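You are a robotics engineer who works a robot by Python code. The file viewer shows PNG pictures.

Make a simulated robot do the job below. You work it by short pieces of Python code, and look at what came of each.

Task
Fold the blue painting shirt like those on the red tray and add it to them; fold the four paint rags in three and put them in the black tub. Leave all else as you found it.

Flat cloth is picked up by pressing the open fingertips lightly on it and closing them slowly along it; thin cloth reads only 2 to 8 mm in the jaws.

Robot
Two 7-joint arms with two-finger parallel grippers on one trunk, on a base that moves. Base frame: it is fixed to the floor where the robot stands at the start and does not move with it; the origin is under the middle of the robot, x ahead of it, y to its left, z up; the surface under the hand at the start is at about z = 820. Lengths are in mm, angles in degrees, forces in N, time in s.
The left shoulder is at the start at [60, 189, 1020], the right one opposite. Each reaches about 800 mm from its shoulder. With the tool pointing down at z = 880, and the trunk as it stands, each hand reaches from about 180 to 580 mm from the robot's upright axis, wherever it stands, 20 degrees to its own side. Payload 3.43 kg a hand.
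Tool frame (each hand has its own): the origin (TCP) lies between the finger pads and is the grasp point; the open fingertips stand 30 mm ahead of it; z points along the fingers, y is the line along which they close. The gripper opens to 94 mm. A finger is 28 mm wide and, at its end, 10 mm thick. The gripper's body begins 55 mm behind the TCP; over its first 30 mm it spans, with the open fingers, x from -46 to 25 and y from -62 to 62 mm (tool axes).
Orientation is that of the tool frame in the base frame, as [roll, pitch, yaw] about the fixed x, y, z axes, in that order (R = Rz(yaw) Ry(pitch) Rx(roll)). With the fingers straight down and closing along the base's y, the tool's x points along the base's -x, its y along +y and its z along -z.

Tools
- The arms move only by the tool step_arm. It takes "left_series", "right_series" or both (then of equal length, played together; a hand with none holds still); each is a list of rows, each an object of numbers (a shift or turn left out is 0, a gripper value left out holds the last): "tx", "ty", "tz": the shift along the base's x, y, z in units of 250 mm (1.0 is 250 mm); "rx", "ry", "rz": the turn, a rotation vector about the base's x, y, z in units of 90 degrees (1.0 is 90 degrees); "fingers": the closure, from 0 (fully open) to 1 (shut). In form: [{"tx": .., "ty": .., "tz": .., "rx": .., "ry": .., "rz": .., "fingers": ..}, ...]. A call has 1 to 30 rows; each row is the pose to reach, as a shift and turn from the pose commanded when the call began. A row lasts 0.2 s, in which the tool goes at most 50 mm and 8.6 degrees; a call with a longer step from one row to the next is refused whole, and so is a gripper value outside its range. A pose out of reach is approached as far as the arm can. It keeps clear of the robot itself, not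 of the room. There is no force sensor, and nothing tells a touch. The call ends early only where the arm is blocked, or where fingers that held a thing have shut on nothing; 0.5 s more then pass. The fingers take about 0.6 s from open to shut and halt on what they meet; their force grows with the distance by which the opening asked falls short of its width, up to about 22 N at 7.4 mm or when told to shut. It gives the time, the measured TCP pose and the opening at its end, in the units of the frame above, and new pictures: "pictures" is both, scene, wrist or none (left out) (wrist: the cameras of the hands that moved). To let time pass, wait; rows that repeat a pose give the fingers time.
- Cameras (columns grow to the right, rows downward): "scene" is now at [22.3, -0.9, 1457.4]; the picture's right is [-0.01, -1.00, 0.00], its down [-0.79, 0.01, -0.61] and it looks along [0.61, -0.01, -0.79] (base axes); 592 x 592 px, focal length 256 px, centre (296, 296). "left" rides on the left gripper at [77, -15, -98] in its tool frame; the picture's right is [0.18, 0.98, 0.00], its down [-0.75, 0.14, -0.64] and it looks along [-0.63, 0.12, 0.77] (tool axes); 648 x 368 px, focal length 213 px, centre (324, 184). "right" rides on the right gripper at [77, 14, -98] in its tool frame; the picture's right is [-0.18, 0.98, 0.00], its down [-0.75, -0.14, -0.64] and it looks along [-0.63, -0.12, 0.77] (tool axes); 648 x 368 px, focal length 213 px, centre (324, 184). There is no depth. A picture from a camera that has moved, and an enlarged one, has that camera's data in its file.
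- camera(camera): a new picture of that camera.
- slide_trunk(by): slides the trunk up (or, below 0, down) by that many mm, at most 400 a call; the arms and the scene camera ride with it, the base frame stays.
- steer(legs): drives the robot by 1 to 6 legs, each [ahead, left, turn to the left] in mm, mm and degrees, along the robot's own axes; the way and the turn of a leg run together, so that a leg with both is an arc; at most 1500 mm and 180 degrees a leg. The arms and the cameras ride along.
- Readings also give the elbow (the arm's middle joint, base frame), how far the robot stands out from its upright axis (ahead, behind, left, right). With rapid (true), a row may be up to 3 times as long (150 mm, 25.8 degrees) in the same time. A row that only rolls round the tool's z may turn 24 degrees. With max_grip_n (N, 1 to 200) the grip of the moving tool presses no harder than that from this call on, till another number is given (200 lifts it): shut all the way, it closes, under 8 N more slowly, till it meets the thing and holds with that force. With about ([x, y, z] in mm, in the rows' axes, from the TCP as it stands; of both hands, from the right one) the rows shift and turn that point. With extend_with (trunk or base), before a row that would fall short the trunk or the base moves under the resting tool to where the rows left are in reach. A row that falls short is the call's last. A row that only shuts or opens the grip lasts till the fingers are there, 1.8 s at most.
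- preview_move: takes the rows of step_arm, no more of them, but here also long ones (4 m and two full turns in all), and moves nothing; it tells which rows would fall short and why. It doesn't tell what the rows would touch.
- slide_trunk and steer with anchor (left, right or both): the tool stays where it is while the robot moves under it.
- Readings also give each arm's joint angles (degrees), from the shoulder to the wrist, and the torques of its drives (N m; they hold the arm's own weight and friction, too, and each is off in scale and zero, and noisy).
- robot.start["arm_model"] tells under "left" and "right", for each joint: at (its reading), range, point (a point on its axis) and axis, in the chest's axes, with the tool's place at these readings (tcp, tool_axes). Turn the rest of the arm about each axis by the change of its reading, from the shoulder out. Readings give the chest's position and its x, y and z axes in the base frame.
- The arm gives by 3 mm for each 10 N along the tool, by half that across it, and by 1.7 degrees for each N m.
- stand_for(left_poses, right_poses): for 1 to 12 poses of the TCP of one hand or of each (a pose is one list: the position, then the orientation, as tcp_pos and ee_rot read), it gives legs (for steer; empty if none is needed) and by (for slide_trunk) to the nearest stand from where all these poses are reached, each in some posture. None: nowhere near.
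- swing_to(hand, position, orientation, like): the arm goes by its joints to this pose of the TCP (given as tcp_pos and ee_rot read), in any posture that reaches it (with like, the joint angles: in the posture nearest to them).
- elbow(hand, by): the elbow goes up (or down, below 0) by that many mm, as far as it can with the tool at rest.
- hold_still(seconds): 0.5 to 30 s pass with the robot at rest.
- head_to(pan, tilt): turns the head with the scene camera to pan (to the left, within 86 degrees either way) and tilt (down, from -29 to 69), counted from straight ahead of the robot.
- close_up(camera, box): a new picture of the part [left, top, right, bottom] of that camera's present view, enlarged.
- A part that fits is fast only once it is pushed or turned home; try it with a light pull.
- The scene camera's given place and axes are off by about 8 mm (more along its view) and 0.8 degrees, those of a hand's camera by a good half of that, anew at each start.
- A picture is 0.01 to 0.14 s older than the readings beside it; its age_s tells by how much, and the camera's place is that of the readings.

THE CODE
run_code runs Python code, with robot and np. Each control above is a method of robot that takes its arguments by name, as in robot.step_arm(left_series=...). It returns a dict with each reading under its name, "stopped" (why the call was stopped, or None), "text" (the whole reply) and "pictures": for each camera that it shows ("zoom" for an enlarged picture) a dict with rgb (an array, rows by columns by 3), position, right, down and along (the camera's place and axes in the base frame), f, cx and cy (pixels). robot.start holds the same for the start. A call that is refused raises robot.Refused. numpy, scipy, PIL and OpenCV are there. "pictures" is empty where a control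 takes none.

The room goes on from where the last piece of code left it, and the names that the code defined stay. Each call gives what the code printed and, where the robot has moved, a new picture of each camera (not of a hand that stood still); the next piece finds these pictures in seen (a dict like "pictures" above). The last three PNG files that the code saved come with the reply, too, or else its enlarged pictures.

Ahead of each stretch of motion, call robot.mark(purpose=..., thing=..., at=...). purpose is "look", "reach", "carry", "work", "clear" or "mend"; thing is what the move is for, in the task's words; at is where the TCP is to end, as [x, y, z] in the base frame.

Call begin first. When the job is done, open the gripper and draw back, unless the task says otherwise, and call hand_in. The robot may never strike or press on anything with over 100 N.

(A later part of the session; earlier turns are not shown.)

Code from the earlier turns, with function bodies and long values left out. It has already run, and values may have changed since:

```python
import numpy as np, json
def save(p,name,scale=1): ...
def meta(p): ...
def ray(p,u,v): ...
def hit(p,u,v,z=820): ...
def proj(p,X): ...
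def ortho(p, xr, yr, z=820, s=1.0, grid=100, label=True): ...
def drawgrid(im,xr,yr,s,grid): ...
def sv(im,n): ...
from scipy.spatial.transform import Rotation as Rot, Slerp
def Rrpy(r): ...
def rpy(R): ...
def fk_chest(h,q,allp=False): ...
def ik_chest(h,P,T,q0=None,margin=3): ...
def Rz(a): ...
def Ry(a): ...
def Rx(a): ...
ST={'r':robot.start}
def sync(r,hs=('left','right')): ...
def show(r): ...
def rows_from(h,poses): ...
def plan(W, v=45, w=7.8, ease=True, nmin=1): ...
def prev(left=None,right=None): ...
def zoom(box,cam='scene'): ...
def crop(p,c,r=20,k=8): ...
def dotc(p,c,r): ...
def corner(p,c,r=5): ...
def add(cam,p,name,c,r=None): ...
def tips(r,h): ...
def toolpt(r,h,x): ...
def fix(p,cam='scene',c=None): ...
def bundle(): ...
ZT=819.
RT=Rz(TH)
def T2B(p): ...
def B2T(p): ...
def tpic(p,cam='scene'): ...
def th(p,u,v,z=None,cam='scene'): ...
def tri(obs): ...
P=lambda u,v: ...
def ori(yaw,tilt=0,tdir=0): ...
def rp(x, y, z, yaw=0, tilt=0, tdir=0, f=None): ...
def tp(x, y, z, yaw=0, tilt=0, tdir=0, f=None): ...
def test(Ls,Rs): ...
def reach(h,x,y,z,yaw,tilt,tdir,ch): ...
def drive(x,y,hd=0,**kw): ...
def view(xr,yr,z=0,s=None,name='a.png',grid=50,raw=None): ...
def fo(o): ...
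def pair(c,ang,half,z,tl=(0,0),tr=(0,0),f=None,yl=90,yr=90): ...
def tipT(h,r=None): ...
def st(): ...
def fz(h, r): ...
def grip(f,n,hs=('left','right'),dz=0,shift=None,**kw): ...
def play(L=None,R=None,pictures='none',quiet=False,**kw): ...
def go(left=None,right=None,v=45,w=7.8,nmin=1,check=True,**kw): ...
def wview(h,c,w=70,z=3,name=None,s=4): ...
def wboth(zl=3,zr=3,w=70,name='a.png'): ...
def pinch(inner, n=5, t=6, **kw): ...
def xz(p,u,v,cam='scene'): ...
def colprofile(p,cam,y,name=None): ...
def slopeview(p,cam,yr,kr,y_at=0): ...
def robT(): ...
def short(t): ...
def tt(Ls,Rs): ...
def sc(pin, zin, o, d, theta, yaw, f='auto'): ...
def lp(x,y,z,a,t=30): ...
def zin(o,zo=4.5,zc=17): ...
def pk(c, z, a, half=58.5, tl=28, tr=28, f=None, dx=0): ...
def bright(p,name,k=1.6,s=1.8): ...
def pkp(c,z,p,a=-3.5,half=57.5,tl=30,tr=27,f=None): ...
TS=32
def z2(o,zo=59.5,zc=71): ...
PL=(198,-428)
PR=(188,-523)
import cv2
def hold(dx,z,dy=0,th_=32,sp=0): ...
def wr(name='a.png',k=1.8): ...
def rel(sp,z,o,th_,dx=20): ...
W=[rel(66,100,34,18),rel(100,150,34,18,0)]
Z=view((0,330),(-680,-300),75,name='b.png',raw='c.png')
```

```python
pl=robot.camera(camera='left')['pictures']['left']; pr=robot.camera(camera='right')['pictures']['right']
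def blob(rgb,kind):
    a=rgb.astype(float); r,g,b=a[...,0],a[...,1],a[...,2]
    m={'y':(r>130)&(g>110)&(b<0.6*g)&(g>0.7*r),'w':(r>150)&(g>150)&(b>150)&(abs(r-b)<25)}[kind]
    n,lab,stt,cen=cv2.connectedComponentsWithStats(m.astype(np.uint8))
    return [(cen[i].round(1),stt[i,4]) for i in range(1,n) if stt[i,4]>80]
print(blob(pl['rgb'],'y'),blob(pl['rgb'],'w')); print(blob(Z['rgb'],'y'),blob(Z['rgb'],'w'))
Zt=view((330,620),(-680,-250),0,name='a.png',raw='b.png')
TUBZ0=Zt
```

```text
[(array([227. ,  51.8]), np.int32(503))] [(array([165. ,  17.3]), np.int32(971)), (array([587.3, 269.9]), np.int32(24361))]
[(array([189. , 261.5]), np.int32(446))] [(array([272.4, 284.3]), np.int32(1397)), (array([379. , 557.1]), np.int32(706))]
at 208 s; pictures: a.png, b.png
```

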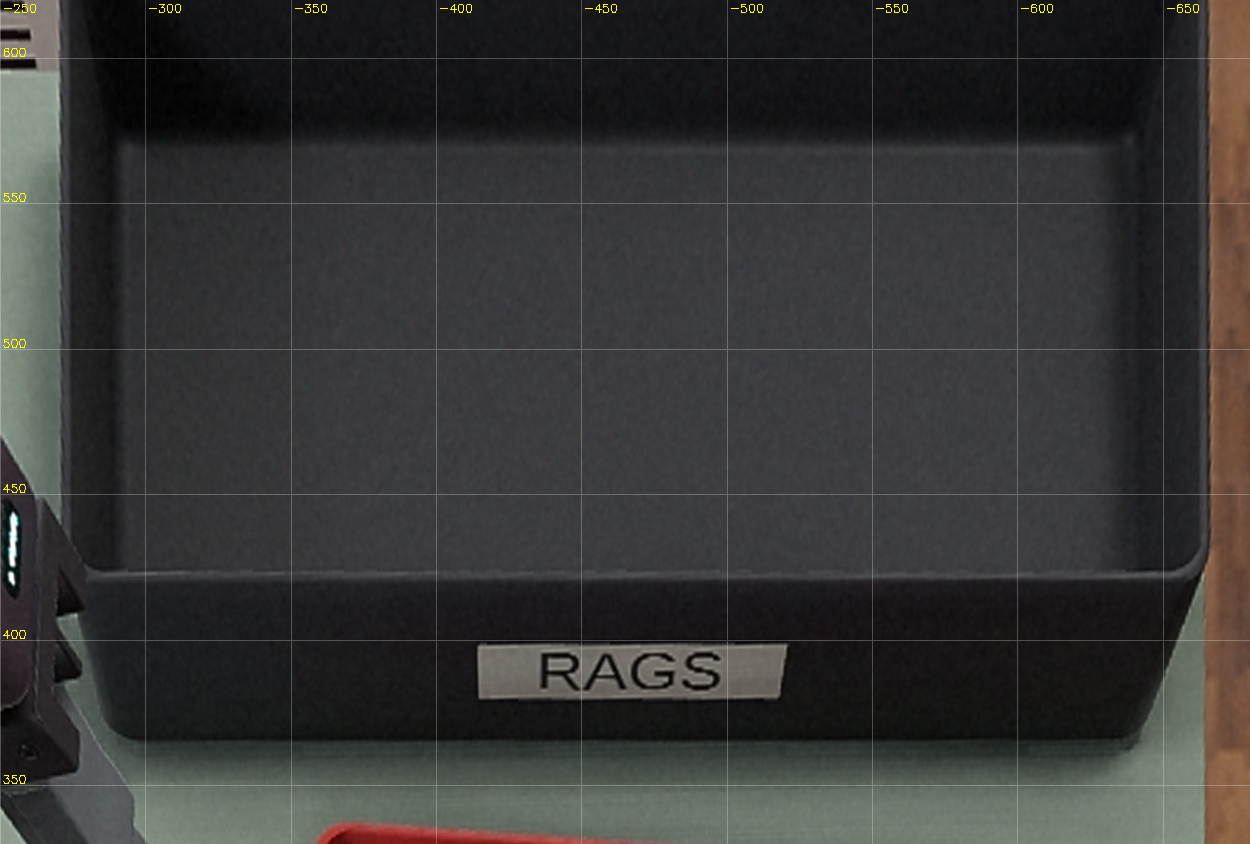

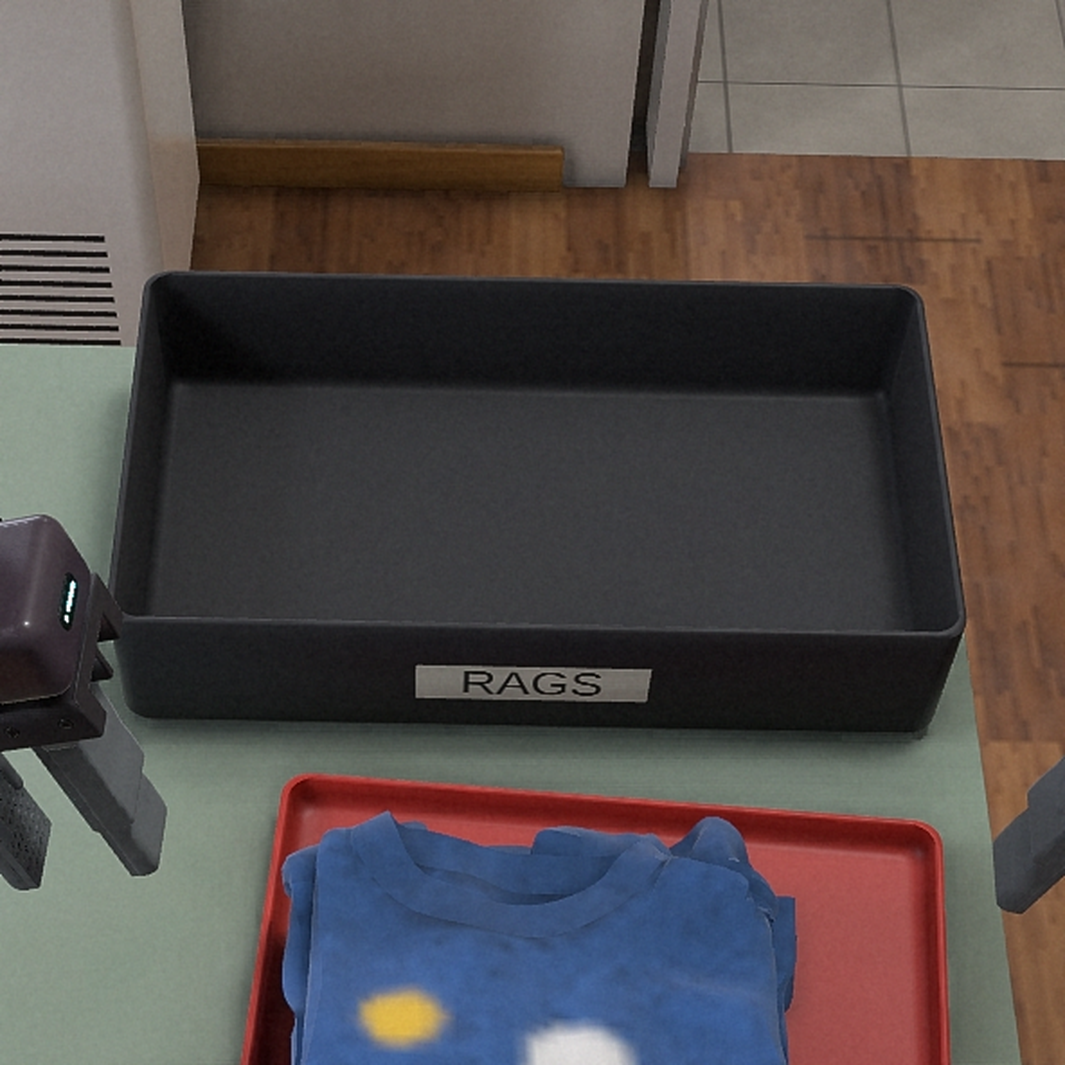

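```python
qL=tpic(pl,'left'); qR=tpic(pr,'right'); qZ=tpic(Z); qT=tpic(Zt)
for a,b in (((227,51.8),(189,261.5)),((165,17.3),(272.4,284.3))):
    X,e=tri([(qL,np.array(a)),(qZ,np.array(b))]); print('dot',(X-[0,0,ZT]).round(1),e)
print('cam',qT['position']-[0,0,ZT])
# tub rim corners: near-left, near-right
k=1/1.8
X,e=tri([(qL,np.array((253,292))*k),(qT,np.array((958,632))*k)]); print('near right rim',(X-[0,0,ZT]).round(1),e)
X,e=tri([(qR,np.array((970,922-662))*k),(qT,np.array((116,612))*k)]); print('near left rim',(X-[0,0,ZT]).round(1),e)
for z in (60,65,70,75):
    print(z,[ (hit(qT,u*k,v*k,ZT+z)[:2]).round(0) for u,v in ((146,274),(922,286),(966,636),(108,618))])
```

```text
dot [ 160.4 -414.9  100.7] [array([ 1. , -1.8]), array([ 0.9, -2.1])]
dot [ 145.9 -477.8   94.9] [array([ 1. , -2.2]), array([ 0.9, -2.5])]
cam [-205.34291575 -429.2118666   743.79863979]
near right rim [ 367.5 -639.8   68.5] [array([ 0.1, -0.7]), array([-0.2, -1.6])]
near left rim [ 370.4 -290.1   68.1] [array([-0.2, -1.1]), array([ 0.5, -2.3])]
60 [array([ 579., -283.]), array([ 581., -647.]), array([ 371., -646.]), array([ 372., -285.])]
65 [array([ 573., -284.]), array([ 575., -645.]), array([ 367., -644.]), array([ 368., -286.])]
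70 [array([ 567., -285.]), array([ 569., -643.]), array([ 363., -642.]), array([ 363., -287.])]
75 [array([ 562., -287.]), array([ 563., -642.]), array([ 358., -641.]), array([ 359., -288.])]
at 208 s; pictures: none, as the robot has not moved
```

```python
am=robot.start['arm_model']
for h in ('left','right'):
    print(h,[j['range'] for j in am[h]['joints']] if 'joints' in am[h] else am[h])
robot.mark(purpose='reach',thing='red paint rag',at=T2B([45,757,ZT+147]).tolist())
r=drive(-214,665)
Z=view((0,620),(480,1060),5,name='a.png',raw='b.png')
```

```text
left {'at': [-9.14, 5.23, 15.77, 108.5, -0.44, 50.5, 9.43], 'range': [[-129.0, 129.0], [-18.0, 155.0], [-26.0, 95.0], [2.0, 147.0], [-164.0, 164.0], [-115.0, 55.0], [-172.0, 172.0]], 'point': [[59.2, 188.9, -99.6], [59.2, 188.9, 0.4], [73.3, 186.6, 158.6], [161.4, 172.4, 294.4], [249.1, 158.3, 266.2], [389.3, 135.7, 149.3], [389.4, 136.2, 79.3]], 'axis': [[-0.0008, 0.0, 1.0], [0.1588, 0.9873, 0.0001], [0.1588, 0.9873, 0.0001], [0.1588, 0.9873, 0.0001], [-0.7624, 0.1226, 0.6354], [0.1636, 0.9865, 0.006], [-0.0018, -0.0058, 1.0]], 'slides': [False, False, False, False, False, False, False], 'tcp': [389.7, 136.9, -55.7], 'tool_axes': [[-1.0, -0.0002, -0.0018], [-0.0002, 1.0, 0.0058], [0.0018, 0.0058, -1.0]]}
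right {'at': [-11.59, -8.37, 12.48, 120.86, 0.53, 55.15, 11.19], 'range': [[-129.0, 129.0], [-18.0, 155.0], [-26.0, 95.0], [2.0, 147.0], [-164.0, 164.0], [-115.0, 55.0], [-172.0, 172.0]], 'point': [[59.2, -188.8, -99.5], [59.2, -188.8, 0.5], [36.4, -193.4, 157.5], [81.3, -184.2, 313.4], [170.3, -165.9, 292.3], [318.0, -135.7, 187.0], [317.8, -135.2, 117.0]], 'axis': [[0.0008, 0.0, -1.0], [-0.201, 0.9796, -0.0002], [-0.201, 0.9796, -0.0002], [-0.201, 0.9796, -0.0002], [0.8031, 0.1647, -0.5726], [-0.1958, 0.9806, 0.0073], [-0.0028, 0.0069, -1.0]], 'slides': [False, False, False, False, False, False, False], 'tcp': [317.4, -134.2, -18.0], 'tool_axes': [[-1.0, -0.0017, 0.0028], [-0.0017, 1.0, 0.0069], [-0.0028, 0.0069, -1.0]]}
t 213.2 stop None | base [230.1, 649.8, -8.6] chest z 1148.2
  left [662.7, 714.6, 996.0] [-162.9, 0.0, 168.6] open 33.0 q [0.0, 28.7, 2.7, 117.0, -150.3, -36.3, 152.2]
  right [600.6, 370.9, 993.7] [162.7, 0.2, 168.2] open 33.0 q [15.1, 26.4, 6.7, 116.2, 28.6, 37.7, -35.8]
table pose [-225.2  679.1    1.2]
at 213 s; pictures: scene, right, left, a.png, b.png
```

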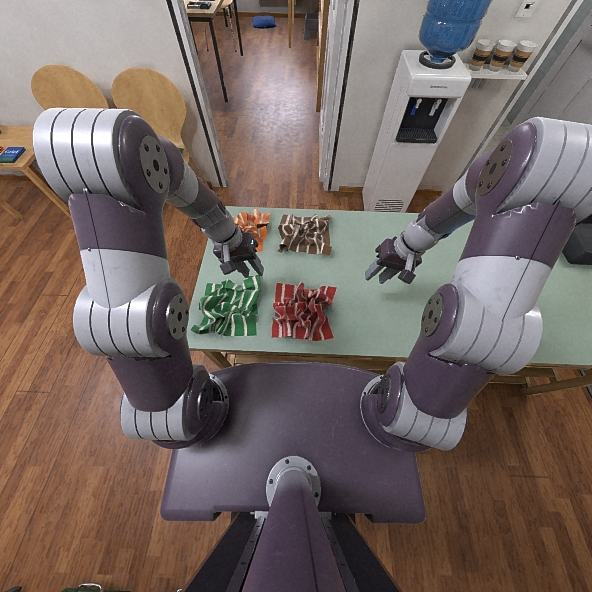

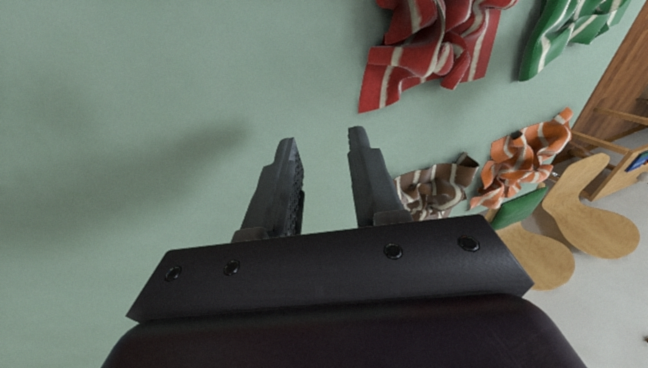

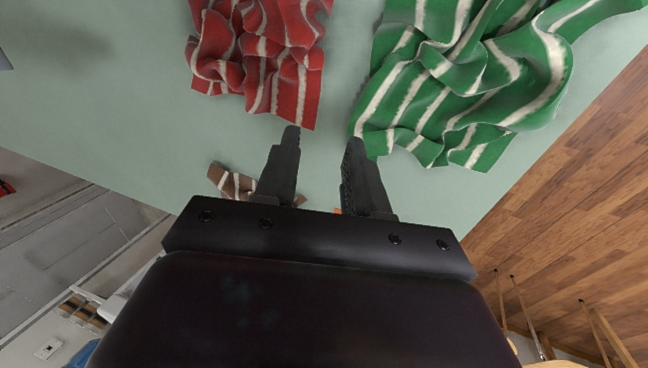

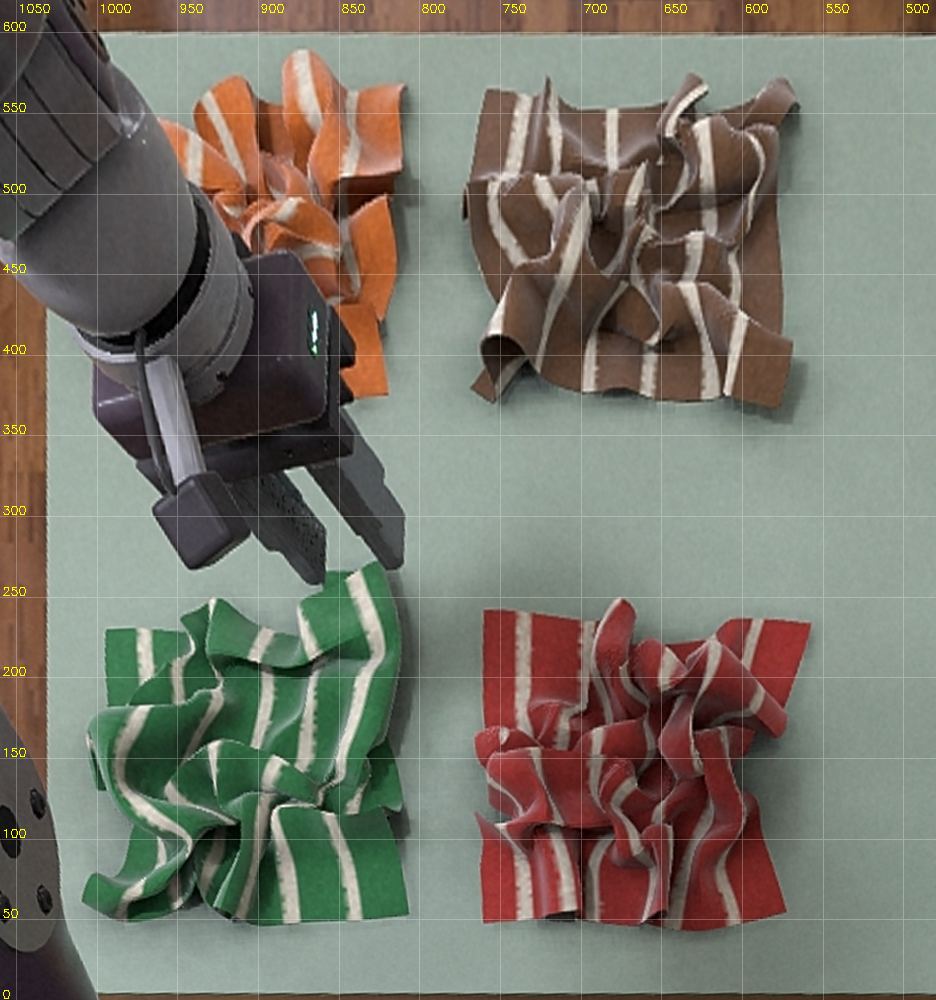

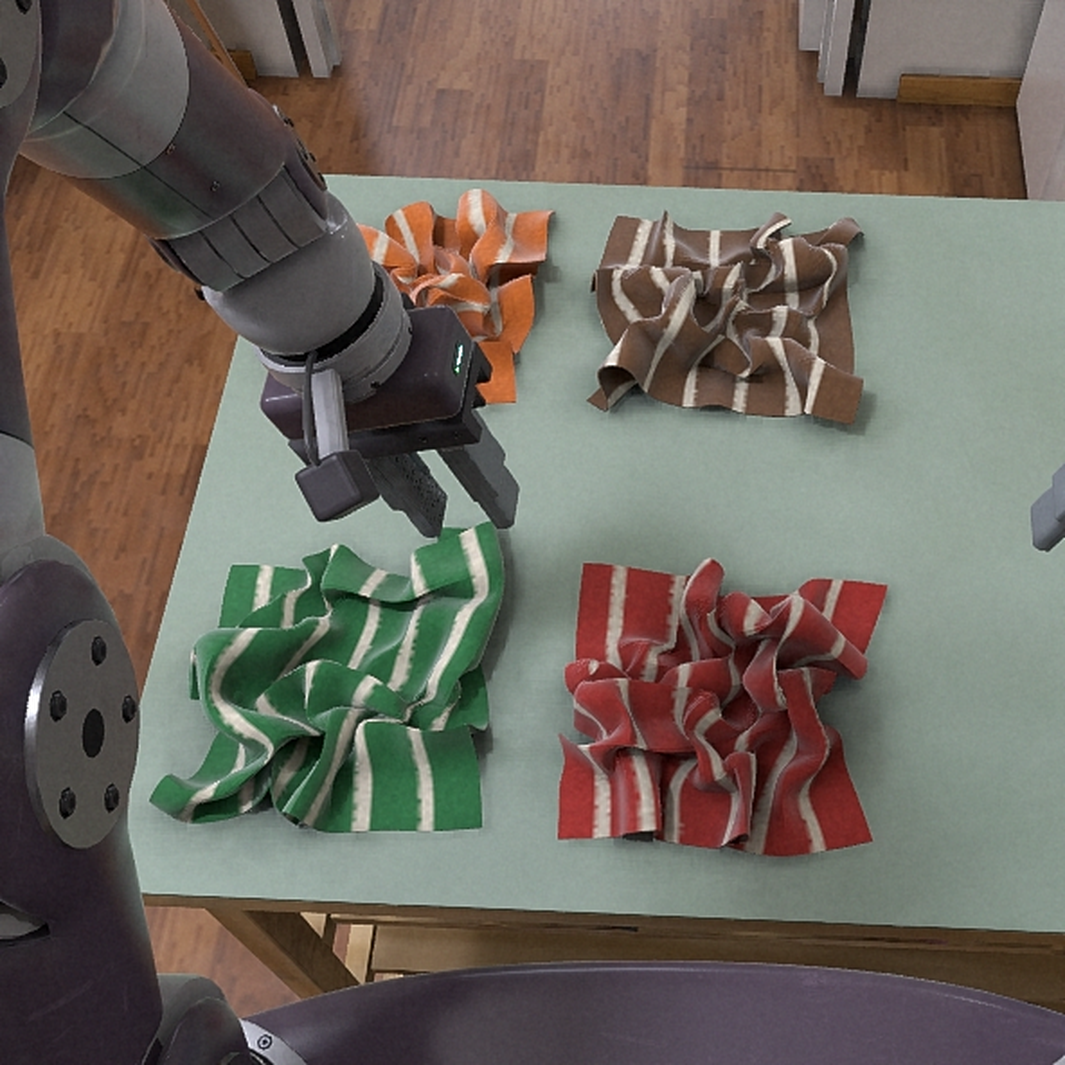

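```python
Z=view((20,270),(530,800),3,name='a.png',grid=25,raw='b.png')
import itertools
# joint check for the grasp poses
def jq(h,pose,q0=None):
    r=ST['r']; c=robT(); 
    P=B2T(pose[0]); R=RT.T@pose[1]
    Pc=Rz(-c[2])@(P-np.array([c[0],c[1],0]))-[0,0,r['chest_pos'][2] if 'chest_pos' in r else 1148]
    e,q=ik_chest(h,Pc,Rz(-c[2])@R,q0)
    return round(e,1),q.round(0)
print([k for k in ST['r'].keys()])
for h,y in (('left',745),('right',588)):
    for yaw in (-90,90):
        print(h,yaw,jq(h,tp(55,y,3,yaw)))
```

```text
['stopped', 'text', 'time_s', 'left_tcp_pos', 'left_ee_rot', 'left_opening', 'left_joint angles', 'left_joint torques', 'left_elbow', 'right_tcp_pos', 'right_ee_rot', 'right_opening', 'right_joint angles', 'right_joint torques', 'right_elbow', 'trunk travel left (down, up)', 'robot x, y, heading', 'stands out', 'chest position', 'chest axes', 'head pan, tilt', 'pictures']
left -90 (np.float64(0.0), array([-30.,  24.,  42., 114., -31.,  -0., -31.]))
left 90 (np.float64(0.0), array([-30.,  23.,  42., 114.,  59.,   0.,  59.]))
right -90 (np.float64(0.0), array([-23.,  21.,  45., 117.,  -0.,  -3., 114.]))
right 90 (np.float64(0.0), array([-23.,  16.,  53., 112., -33.,  -0., -33.]))
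at 213 s; pictures: a.png, b.png
```

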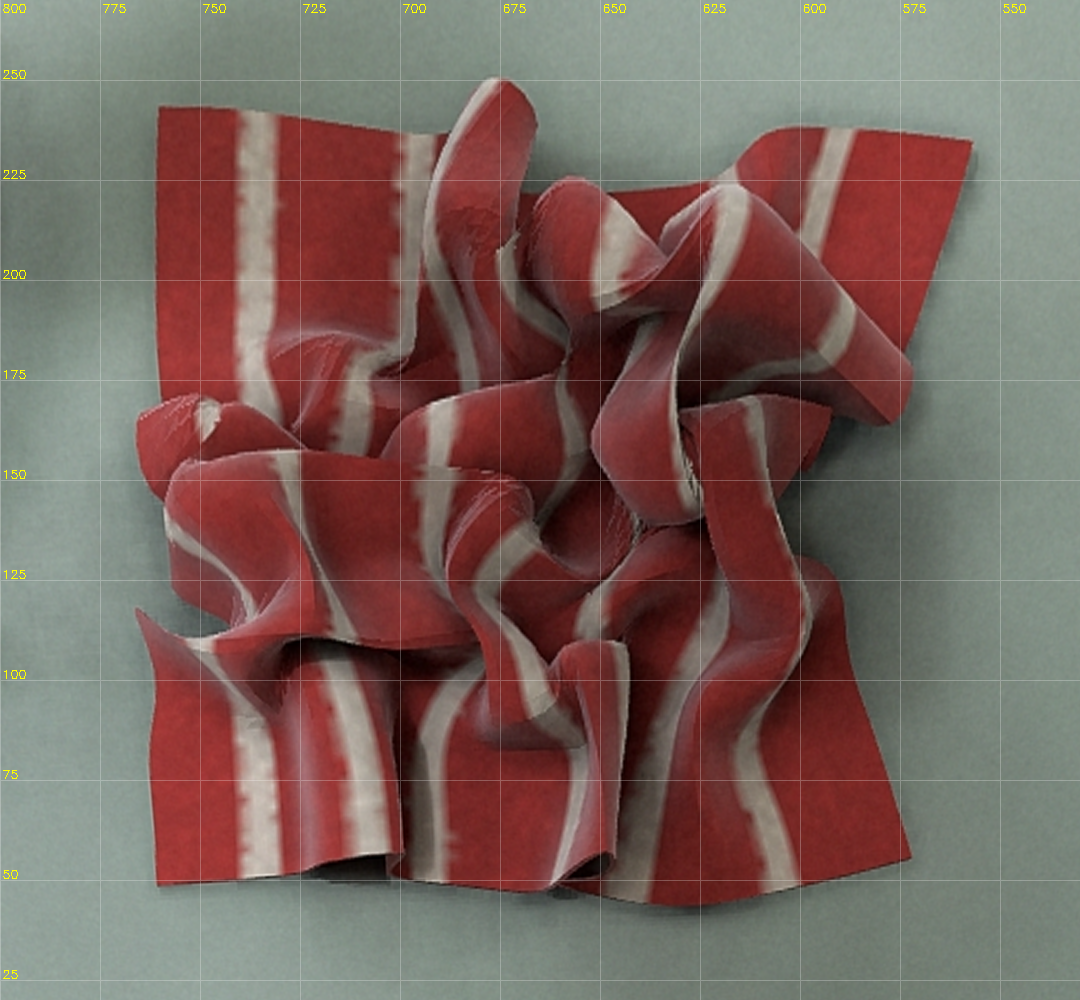

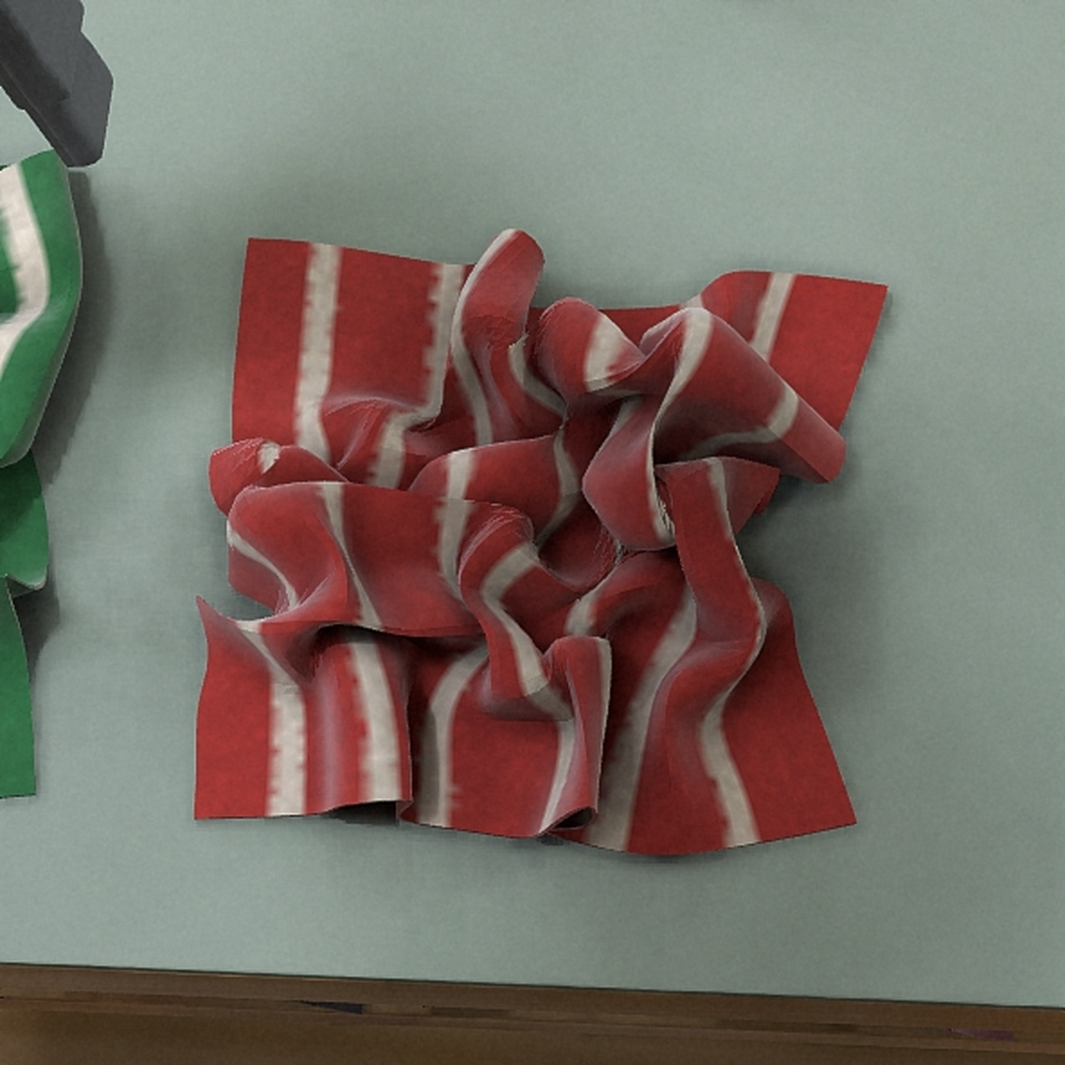

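```python
def cg(h,corner,ang,z,depth=22,inset=16,o=34,far=False,tilt=0,tdir=0,f='auto'):
    # corner pinch across the near (or far) edge; ang = turn of the edge against the table's y axis
    n=np.array([np.cos(np.radians(ang)),np.sin(np.radians(ang))]); t=np.array([n[1],-n[0]])*(1 if h=='left' else -1)
    c=np.array(corner,float)+(-n if far else n)*(depth-o/2)+t*inset
    return tp(c[0],c[1],z,ang+(-90 if h=='left' else 90),tilt,tdir,fo(o) if f=='auto' else f)
def two(x,yc,z,s,tilt=0,f=None,ang=0):
    n=np.array([np.cos(np.radians(ang)),np.sin(np.radians(ang))]); t=np.array([-n[1],n[0]])
    a=np.array([x,yc])+t*s/2; b=np.array([x,yc])-t*s/2
    return (tp(a[0],a[1],z,ang-90,tilt,ang,f),tp(b[0],b[1],z,ang+90,tilt,ang,f))
def go2(W,**kw): return go([w[0] for w in W],[w[1] for w in W],**kw)
CL,CR=(48.5,761),(55.5,572)
W=[(cg('left',CL,4,45),cg('right',CR,14,45)),(cg('left',CL,4,3),cg('right',CR,14,3)),two(100,670,150,200,5),two(160,670,300,226,15),two(380,670,280,226,25),two(200,670,130,226,15),two(90,670,50,226,0),two(200,670,20,226,-15),two(300,670,3,226,0)]
print(prev([w[0] for w in W],[w[1] for w in W]))
for w in W: print(jq('left',w[0],[-20,10,30,110,0,25,-60]),jq('right',w[1],[-20,10,30,110,0,25,-60]))
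```

```text
left hand would fall short: row 3 (row 3: joint 4 at its end (1 is at the shoulder); short by 96.0 mm and 4.0 degrees; another posture of the arm reaches the last pose; with extend_with the robot looks for a place from which the rows are in reach)
(np.float64(0.0), array([-30.,  13.,  43., 117.,   0.,   7., -57.])) (np.float64(0.0), array([-23.,  11.,  44., 119.,   0.,   5., -80.]))
(np.float64(0.0), array([-30.,  21.,  46., 112.,   1.,   1., -58.])) (np.float64(0.0), array([-23.,  16.,  52., 112., -10.,  -0., -70.]))
(np.float64(0.0), array([-23.,  -0.,  31., 121.,  -5.,  23., -64.])) (np.float64(0.0), array([-17.,  -2.,  31., 124.,  -4.,  22., -68.]))
(np.float64(0.0), array([-19.,  -9.,  18., 112.,  -6.,  45., -68.])) (np.float64(0.0), array([-13., -11.,  17., 116.,  -5.,  44., -73.]))
(np.float64(0.0), array([-12.,  27.,  12.,  75.,  -7.,  41., -75.])) (np.float64(0.0), array([ -7.,  24.,  13.,  78.,  -6.,  40., -78.]))
(np.float64(0.0), array([-17.,   9.,  34., 108., -16.,  15., -60.])) (np.float64(0.0), array([-11.,   8.,  34., 111., -14.,  13., -64.]))
(np.float64(0.0), array([-20.,  15.,  40., 114.,   0.,  10., -72.])) (np.float64(0.0), array([-13.,  13.,  42., 117.,   0.,   9., -76.]))
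(np.float64(0.0), array([-12.,  46.,  23.,  81.,   4.,  45., -82.])) (np.float64(0.0), array([ -8.,  44.,  25.,  83.,   3.,  43., -84.]))
(np.float64(0.0), array([-12.,  54.,  19.,  71.,   0.,  36., -80.])) (np.float64(0.0), array([ -7.,  52.,  21.,  73.,   0.,  34., -82.]))
at 213 s; pictures: scene
```

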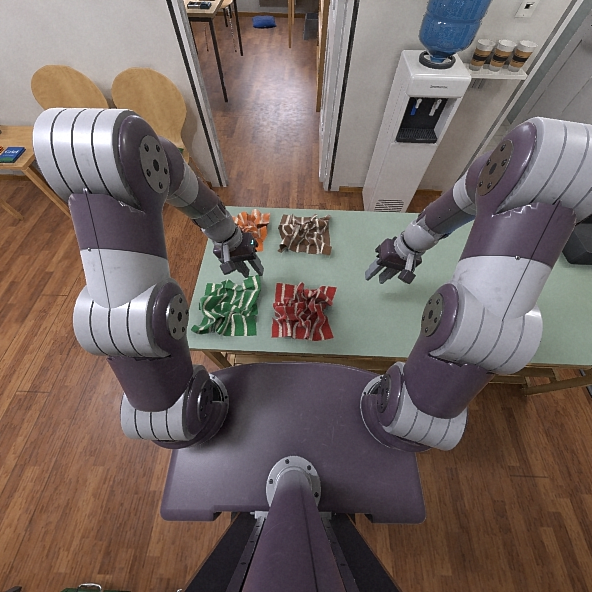

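```python
pose=cg('left',CL,4,80)
e,q1=jq('left',pose,[-30,8,38,120,0,15,-57]); q0=np.array(ST['r']['left_joint angles']); print(q1)
c=robT(); chz=ST['r']['chest position'][2]
for t in np.linspace(0,1,11):
    p,T=fk_chest('left',q0+(q1-q0)*t)
    f=lambda v:(Rz(c[2])@(p+T@np.array(v))+[c[0],c[1],chz-ZT]).round(0)
    print(round(t,1),f([0,0,30]),f([77,-15,-98]))
print(Rot.from_matrix(pose[1]).as_euler('xyz',degrees=True))
```

```text
[-30.   8.  39. 120.   0.  13. -57.]
0.0 [188. 807. 150.] [112. 833. 277.]
0.1 [202. 771. 151.] [113. 818. 262.]
0.2 [215. 746. 152.] [115. 806. 247.]
0.3 [223. 731. 150.] [118. 799. 233.]
0.4 [225. 725. 145.] [117. 797. 222.]
0.5 [218. 727. 136.] [113. 800. 214.]
0.6 [202. 732. 125.] [103. 806. 209.]
0.7 [177. 739. 112.] [ 89. 813. 208.]
0.8 [143. 745.  98.] [ 71. 819. 208.]
0.9 [101. 747.  87.] [ 53. 822. 209.]
1.0 [ 55. 745.  79.] [ 34. 821. 207.]
[180.           0.          84.29191528]
at 213 s; pictures: none, as the robot has not moved
```

```python
robot.mark(purpose='reach',thing='red paint rag',at=cg('left',CL,4,3)[0].tolist())
r=robot.swing_to(hand='left',position=pose[0].tolist(),orientation=Rot.from_matrix(pose[1]).as_euler('xyz',degrees=True).tolist(),like=q1.tolist()); ST['r']=r; sync(r,('left',)); show(r)
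go([cg('left',CL,4,60),cg('left',CL,4,18)],[cg('right',CR,14,60),cg('right',CR,14,18)],v=48,w=8.2); st()
wboth(3,3,w=50)
```

```text
t 216.8 stop None | base [230.0, 649.5, -8.6] chest z 1145.4
  left [518.2, 667.2, 929.4] [179.9, 0.0, 84.4] open 33.0 q [-29.7, 8.6, 36.2, 122.3, -0.1, 12.7, -57.2]
  right [600.3, 368.7, 992.8] [162.6, 0.1, 168.2] open 33.0 q [15.1, 28.3, 2.6, 118.2, 28.5, 37.9, -35.7]
t 220.5 stop None | base [230.0, 649.5, -8.6] chest z 1145.4
  left [518.3, 667.5, 866.9] [-179.9, 0.1, 83.9] open 33.0 q [-29.6, 18.9, 42.7, 115.6, 1.8, 2.7, -59.7]
  right [493.1, 511.0, 867.1] [179.8, -0.1, -85.7] open 33.0 q [-22.9, 19.4, 41.1, 120.0, 5.5, -0.4, -85.5]
left tip [ 54.4 745.3  17.9] cmd [ 54.6 745.4  18. ] open 33.0 tq [0.6, -9.17, -6.66, -1.08, -0.04, -0.05, -0.03]
right tip [ 55.9 586.8  18.1] cmd [ 56.5 588.7  18. ] open 33.0 tq [0.43, -8.67, -5.89, -0.81, 0.1, 0.11, -0.06]
at 221 s; pictures: scene, right, left, a.png
```

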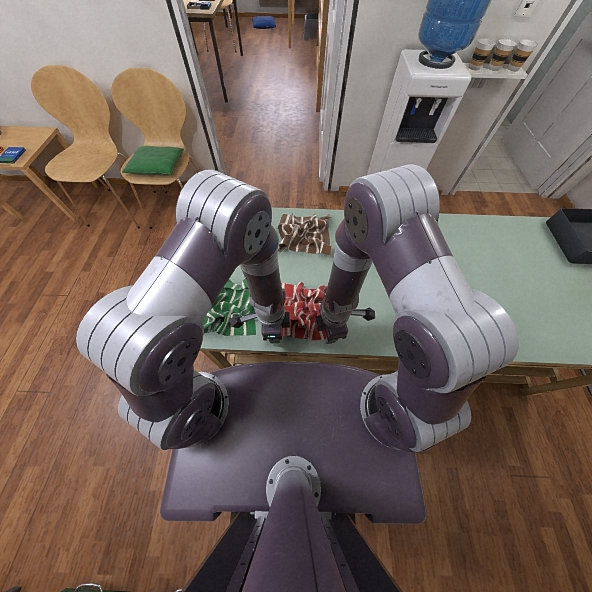

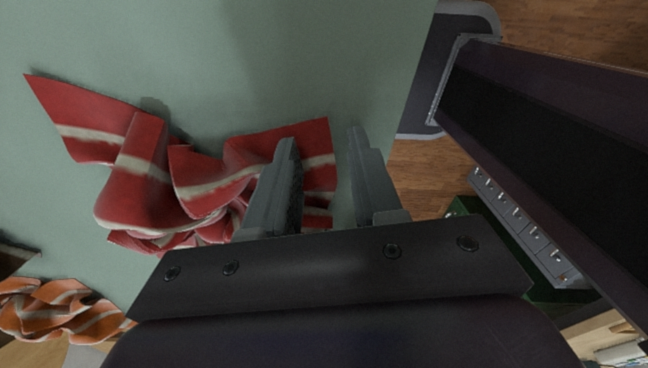

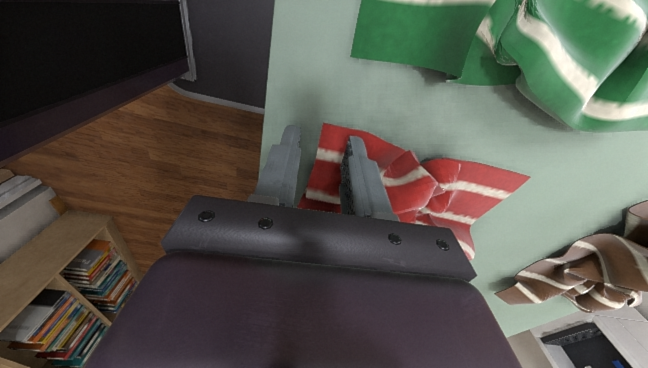

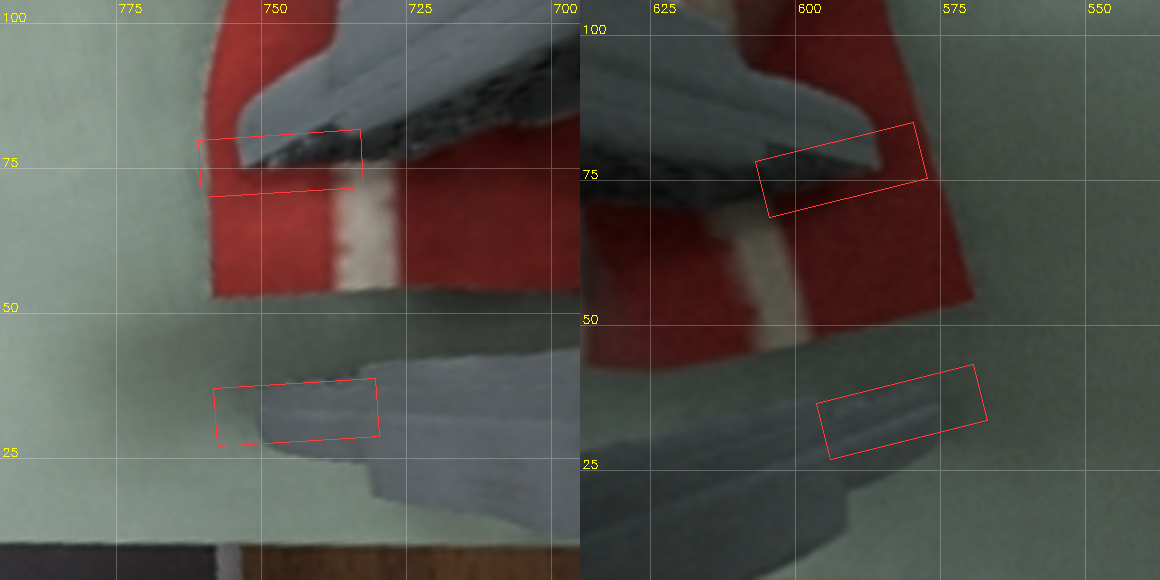

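```python
CL,CR=(52.8,758.5),(54.9,571.4)
go([cg('left',CL,3,1.2)],[cg('right',CR,14,1.2)],v=9,quiet=True); st()
pinch({'left':(1,0.05),'right':(0.97,0.24)},n=5,t=5); st()
wr()
```

```text
left tip [ 58.6 743.2   3.8] cmd [ 58.6 742.8   1.2] open 33.0 tq [0.22, -8.03, -5.02, -0.53, 0.12, -0.08, -0.11]
right tip [ 56.5 586.8   3.4] cmd [ 55.9 588.1   1.2] open 33.0 tq [-0.51, -7.94, -3.61, 0.07, -0.02, 0.13, -0.05]
t 223.4 stop None | base [230.1, 649.5, -8.6] chest z 1143.2
  left [535.1, 662.5, 852.8] [-179.7, 0.2, 83.1] open 0.0 q [-28.1, 19.9, 46.6, 108.1, 2.8, 5.5, -63.2]
  right [506.3, 511.6, 852.4] [-179.9, 0.1, -85.7] open 0.0 q [-22.1, 26.5, 35.6, 120.0, -1.5, -2.2, -79.3]
left tip [ 71.7 743.1   3.8] cmd [ 72.6 743.5   1.2] open 0.0 tq [0.81, -8.87, -5.97, -1.13, 0.0, -0.3, -0.04]
right tip [ 68.9 589.7   3.4] cmd [ 69.5 591.5   1.2] open 0.0 tq [0.57, -7.82, -4.16, -0.98, 0.14, -0.11, -0.06]
at 223 s; pictures: scene, right, left, a.png
```

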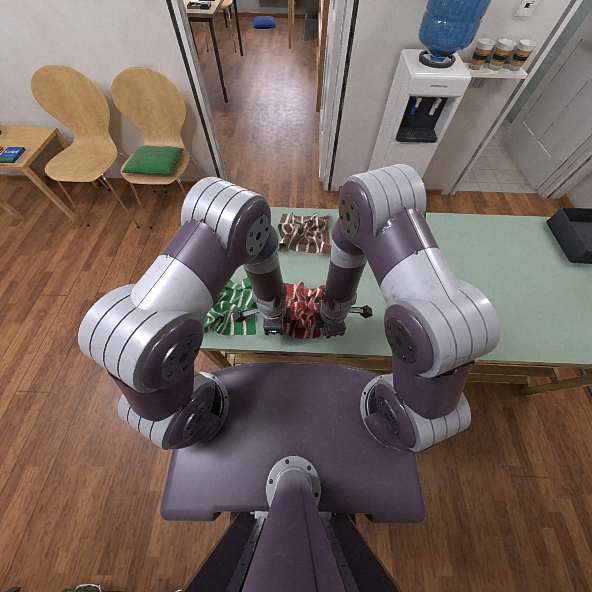

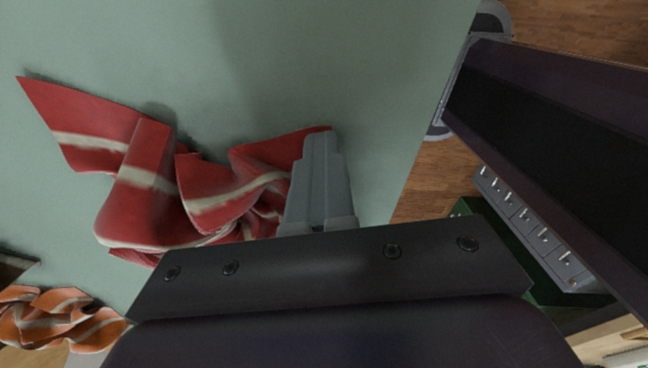

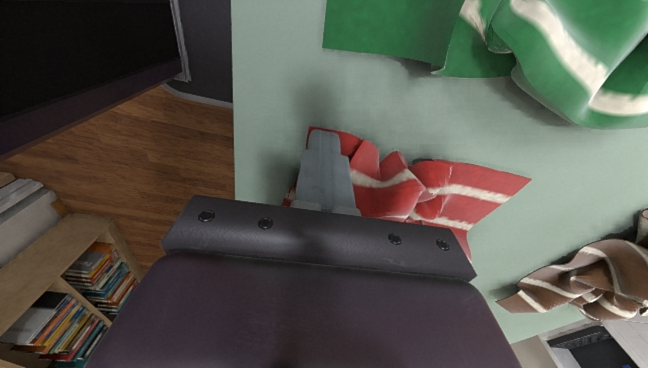

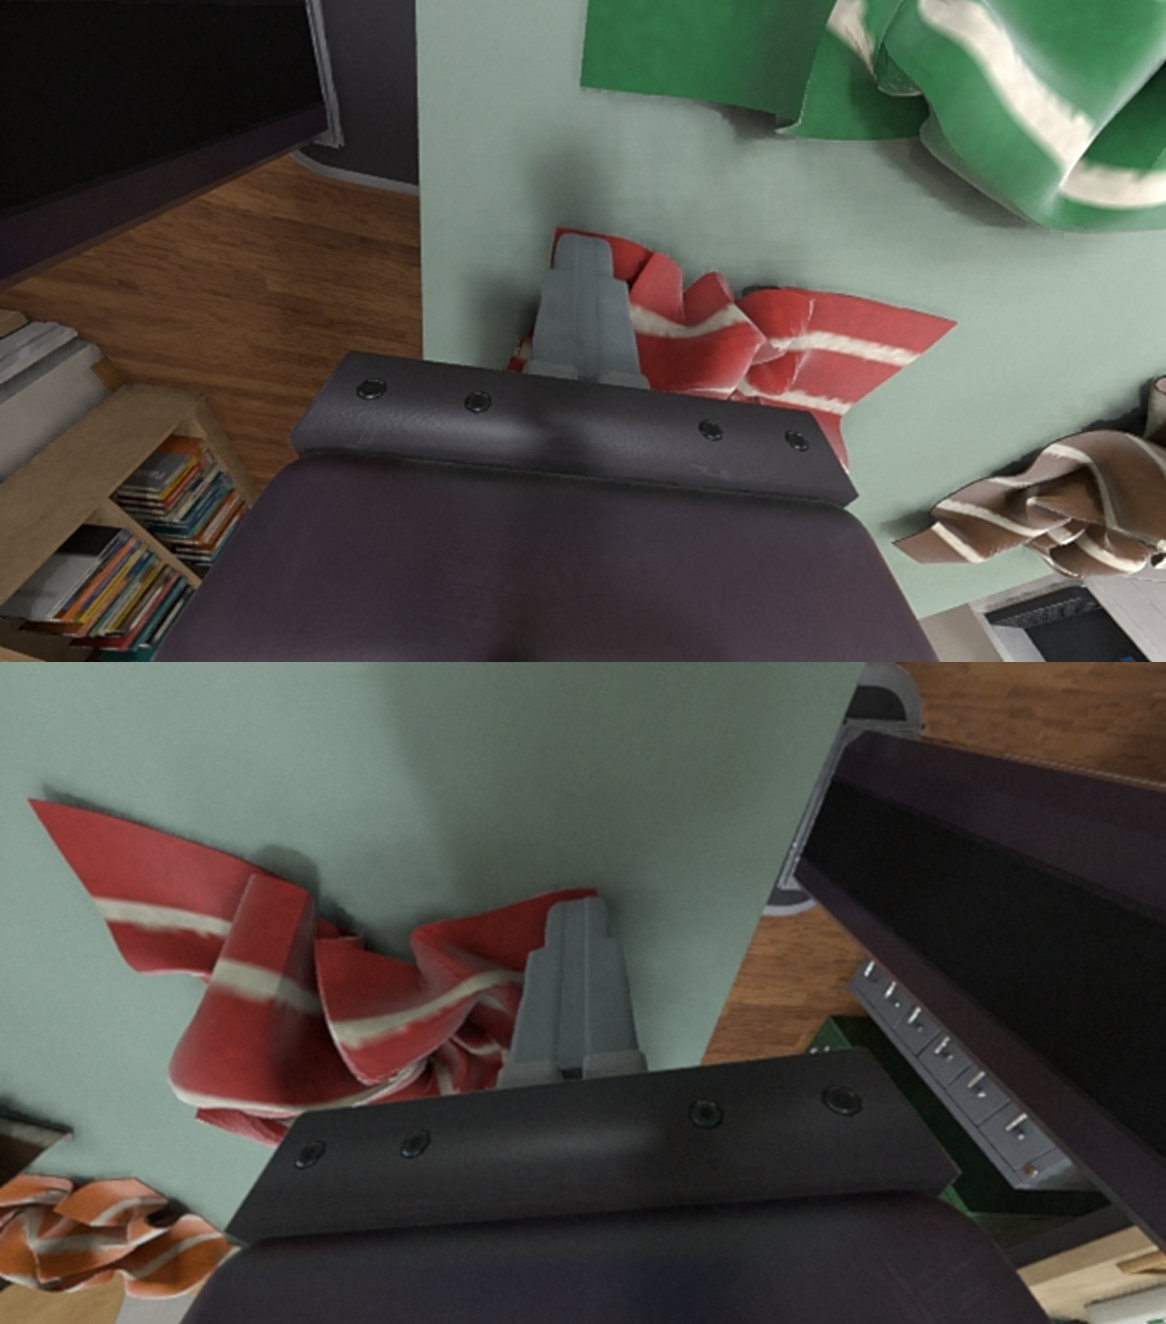

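```python
robot.mark(purpose='mend',thing='red paint rag',at=tp(60,760,3)[0].tolist())
go([tp(48,762,1.6,-88)],[tp(45,568,1.6,100)],v=12,quiet=True)
go([tp(50,762,12,-88,f=fo(6)),tp(60,762,14,-88,f=fo(37))],[tp(47,568,12,100,f=fo(6)),tp(57,570,14,100,f=fo(37))],v=8); st()
wboth(3,3,w=60)
```

```text
t 225.8 stop None | base [230.0, 649.5, -8.6] chest z 1142.4
  left [526.8, 683.6, 862.8] [-179.7, 0.2, 82.1] open 37.3 q [-25.4, 10.8, 54.5, 108.3, 2.5, 6.4, -66.5]
  right [490.9, 492.7, 863.0] [179.9, 0.0, -89.5] open 37.3 q [-18.5, 25.9, 31.9, 127.2, -0.6, -5.0, -80.0]
left tip [ 59.9 762.5  13.8] cmd [ 60. 762.  14.] open 37.3 tq [0.26, -8.98, -6.79, -1.36, -0.01, -0.07, -0.08]
right tip [ 56.8 568.4  14. ] cmd [ 57. 570.  14.] open 37.3 tq [0.79, -9.15, -5.09, -0.54, 0.04, 0.04, -0.05]
at 226 s; pictures: scene, right, left, a.png
```

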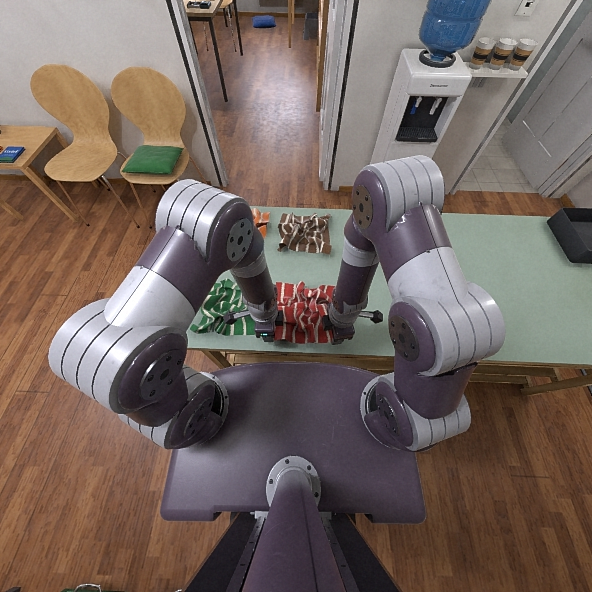

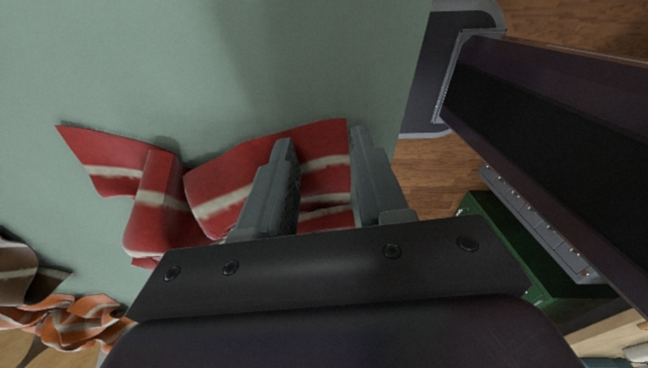

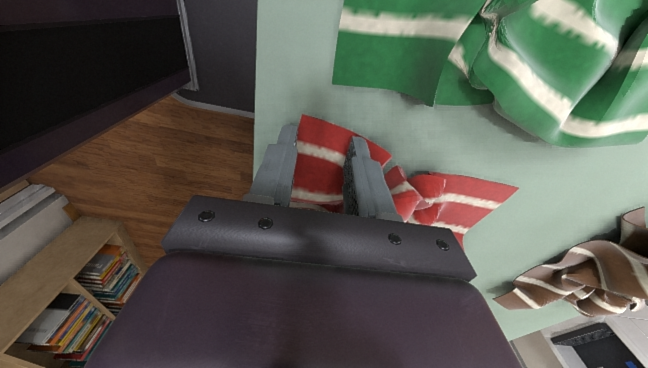

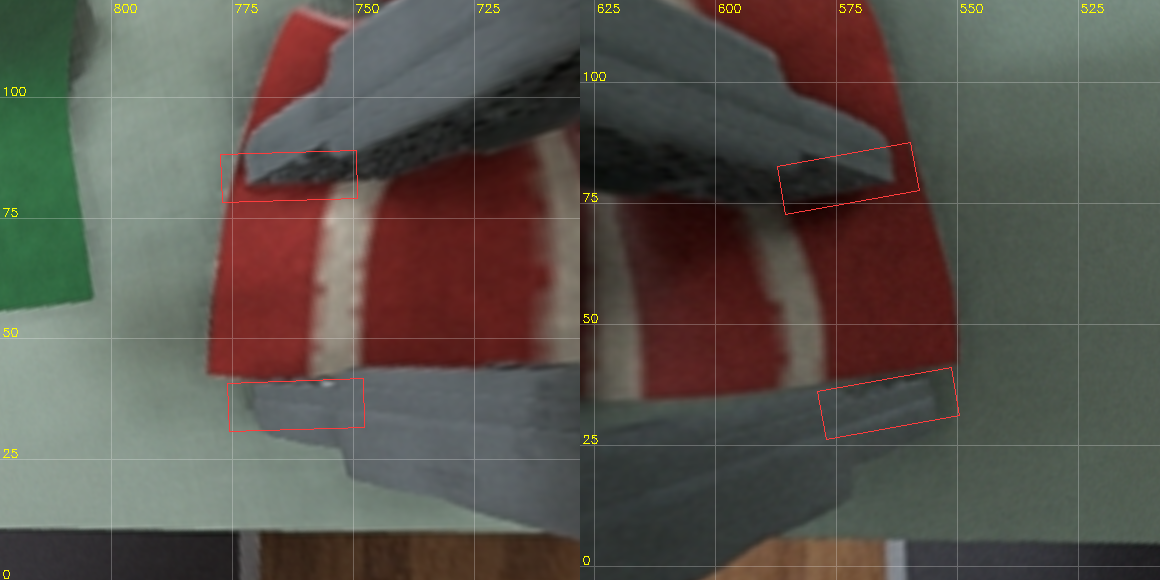

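```python
CL,CR=(42.5,779.5),(42.2,551.6)
robot.mark(purpose='reach',thing='red paint rag',at=cg('left',CL,-6,2,43,16,37)[0].tolist())
go([cg('left',CL,-6,9,43,16,37),cg('left',CL,-6,1.2,43,16,37)],[cg('right',CR,9,9,43,16,37),cg('right',CR,9,1.2,43,16,37)],v=8,quiet=True); st()
pinch({'left':(1,-0.1),'right':(0.99,0.16)},n=6,t=5); st()
wr()
```

```text
left tip [ 65.1 761.4   3.9] cmd [ 65.2 761.    1.2] open 37.3 tq [0.66, -7.14, -5.76, -1.34, 0.0, -0.34, -0.06]
right tip [ 64.2 569.4   3.5] cmd [ 63.9 571.2   1.2] open 37.3 tq [0.26, -7.52, -3.66, -0.16, 0.06, 0.16, -0.08]
t 228.9 stop None | base [230.0, 649.5, -8.6] chest z 1142.6
  left [546.0, 677.1, 852.7] [-179.6, 0.0, 74.0] open 0.0 q [-24.3, 15.1, 53.9, 102.9, 0.9, 8.6, -74.1]
  right [512.8, 492.3, 853.0] [179.8, 0.0, -90.7] open 10.2 q [-17.6, 29.4, 30.8, 122.2, -1.4, -2.2, -78.9]
left tip [ 79.9 759.5   3.7] cmd [ 81.3 759.3   1.2] open 0.0 tq [0.52, -8.94, -6.64, -1.81, 0.03, -0.52, -0.09]
right tip [ 78.4 571.7   4. ] cmd [ 79.8 573.8   1.2] open 10.2 tq [0.45, -8.26, -4.91, -1.97, -0.05, -0.6, 0.13]
at 229 s; pictures: scene, right, left, a.png
```

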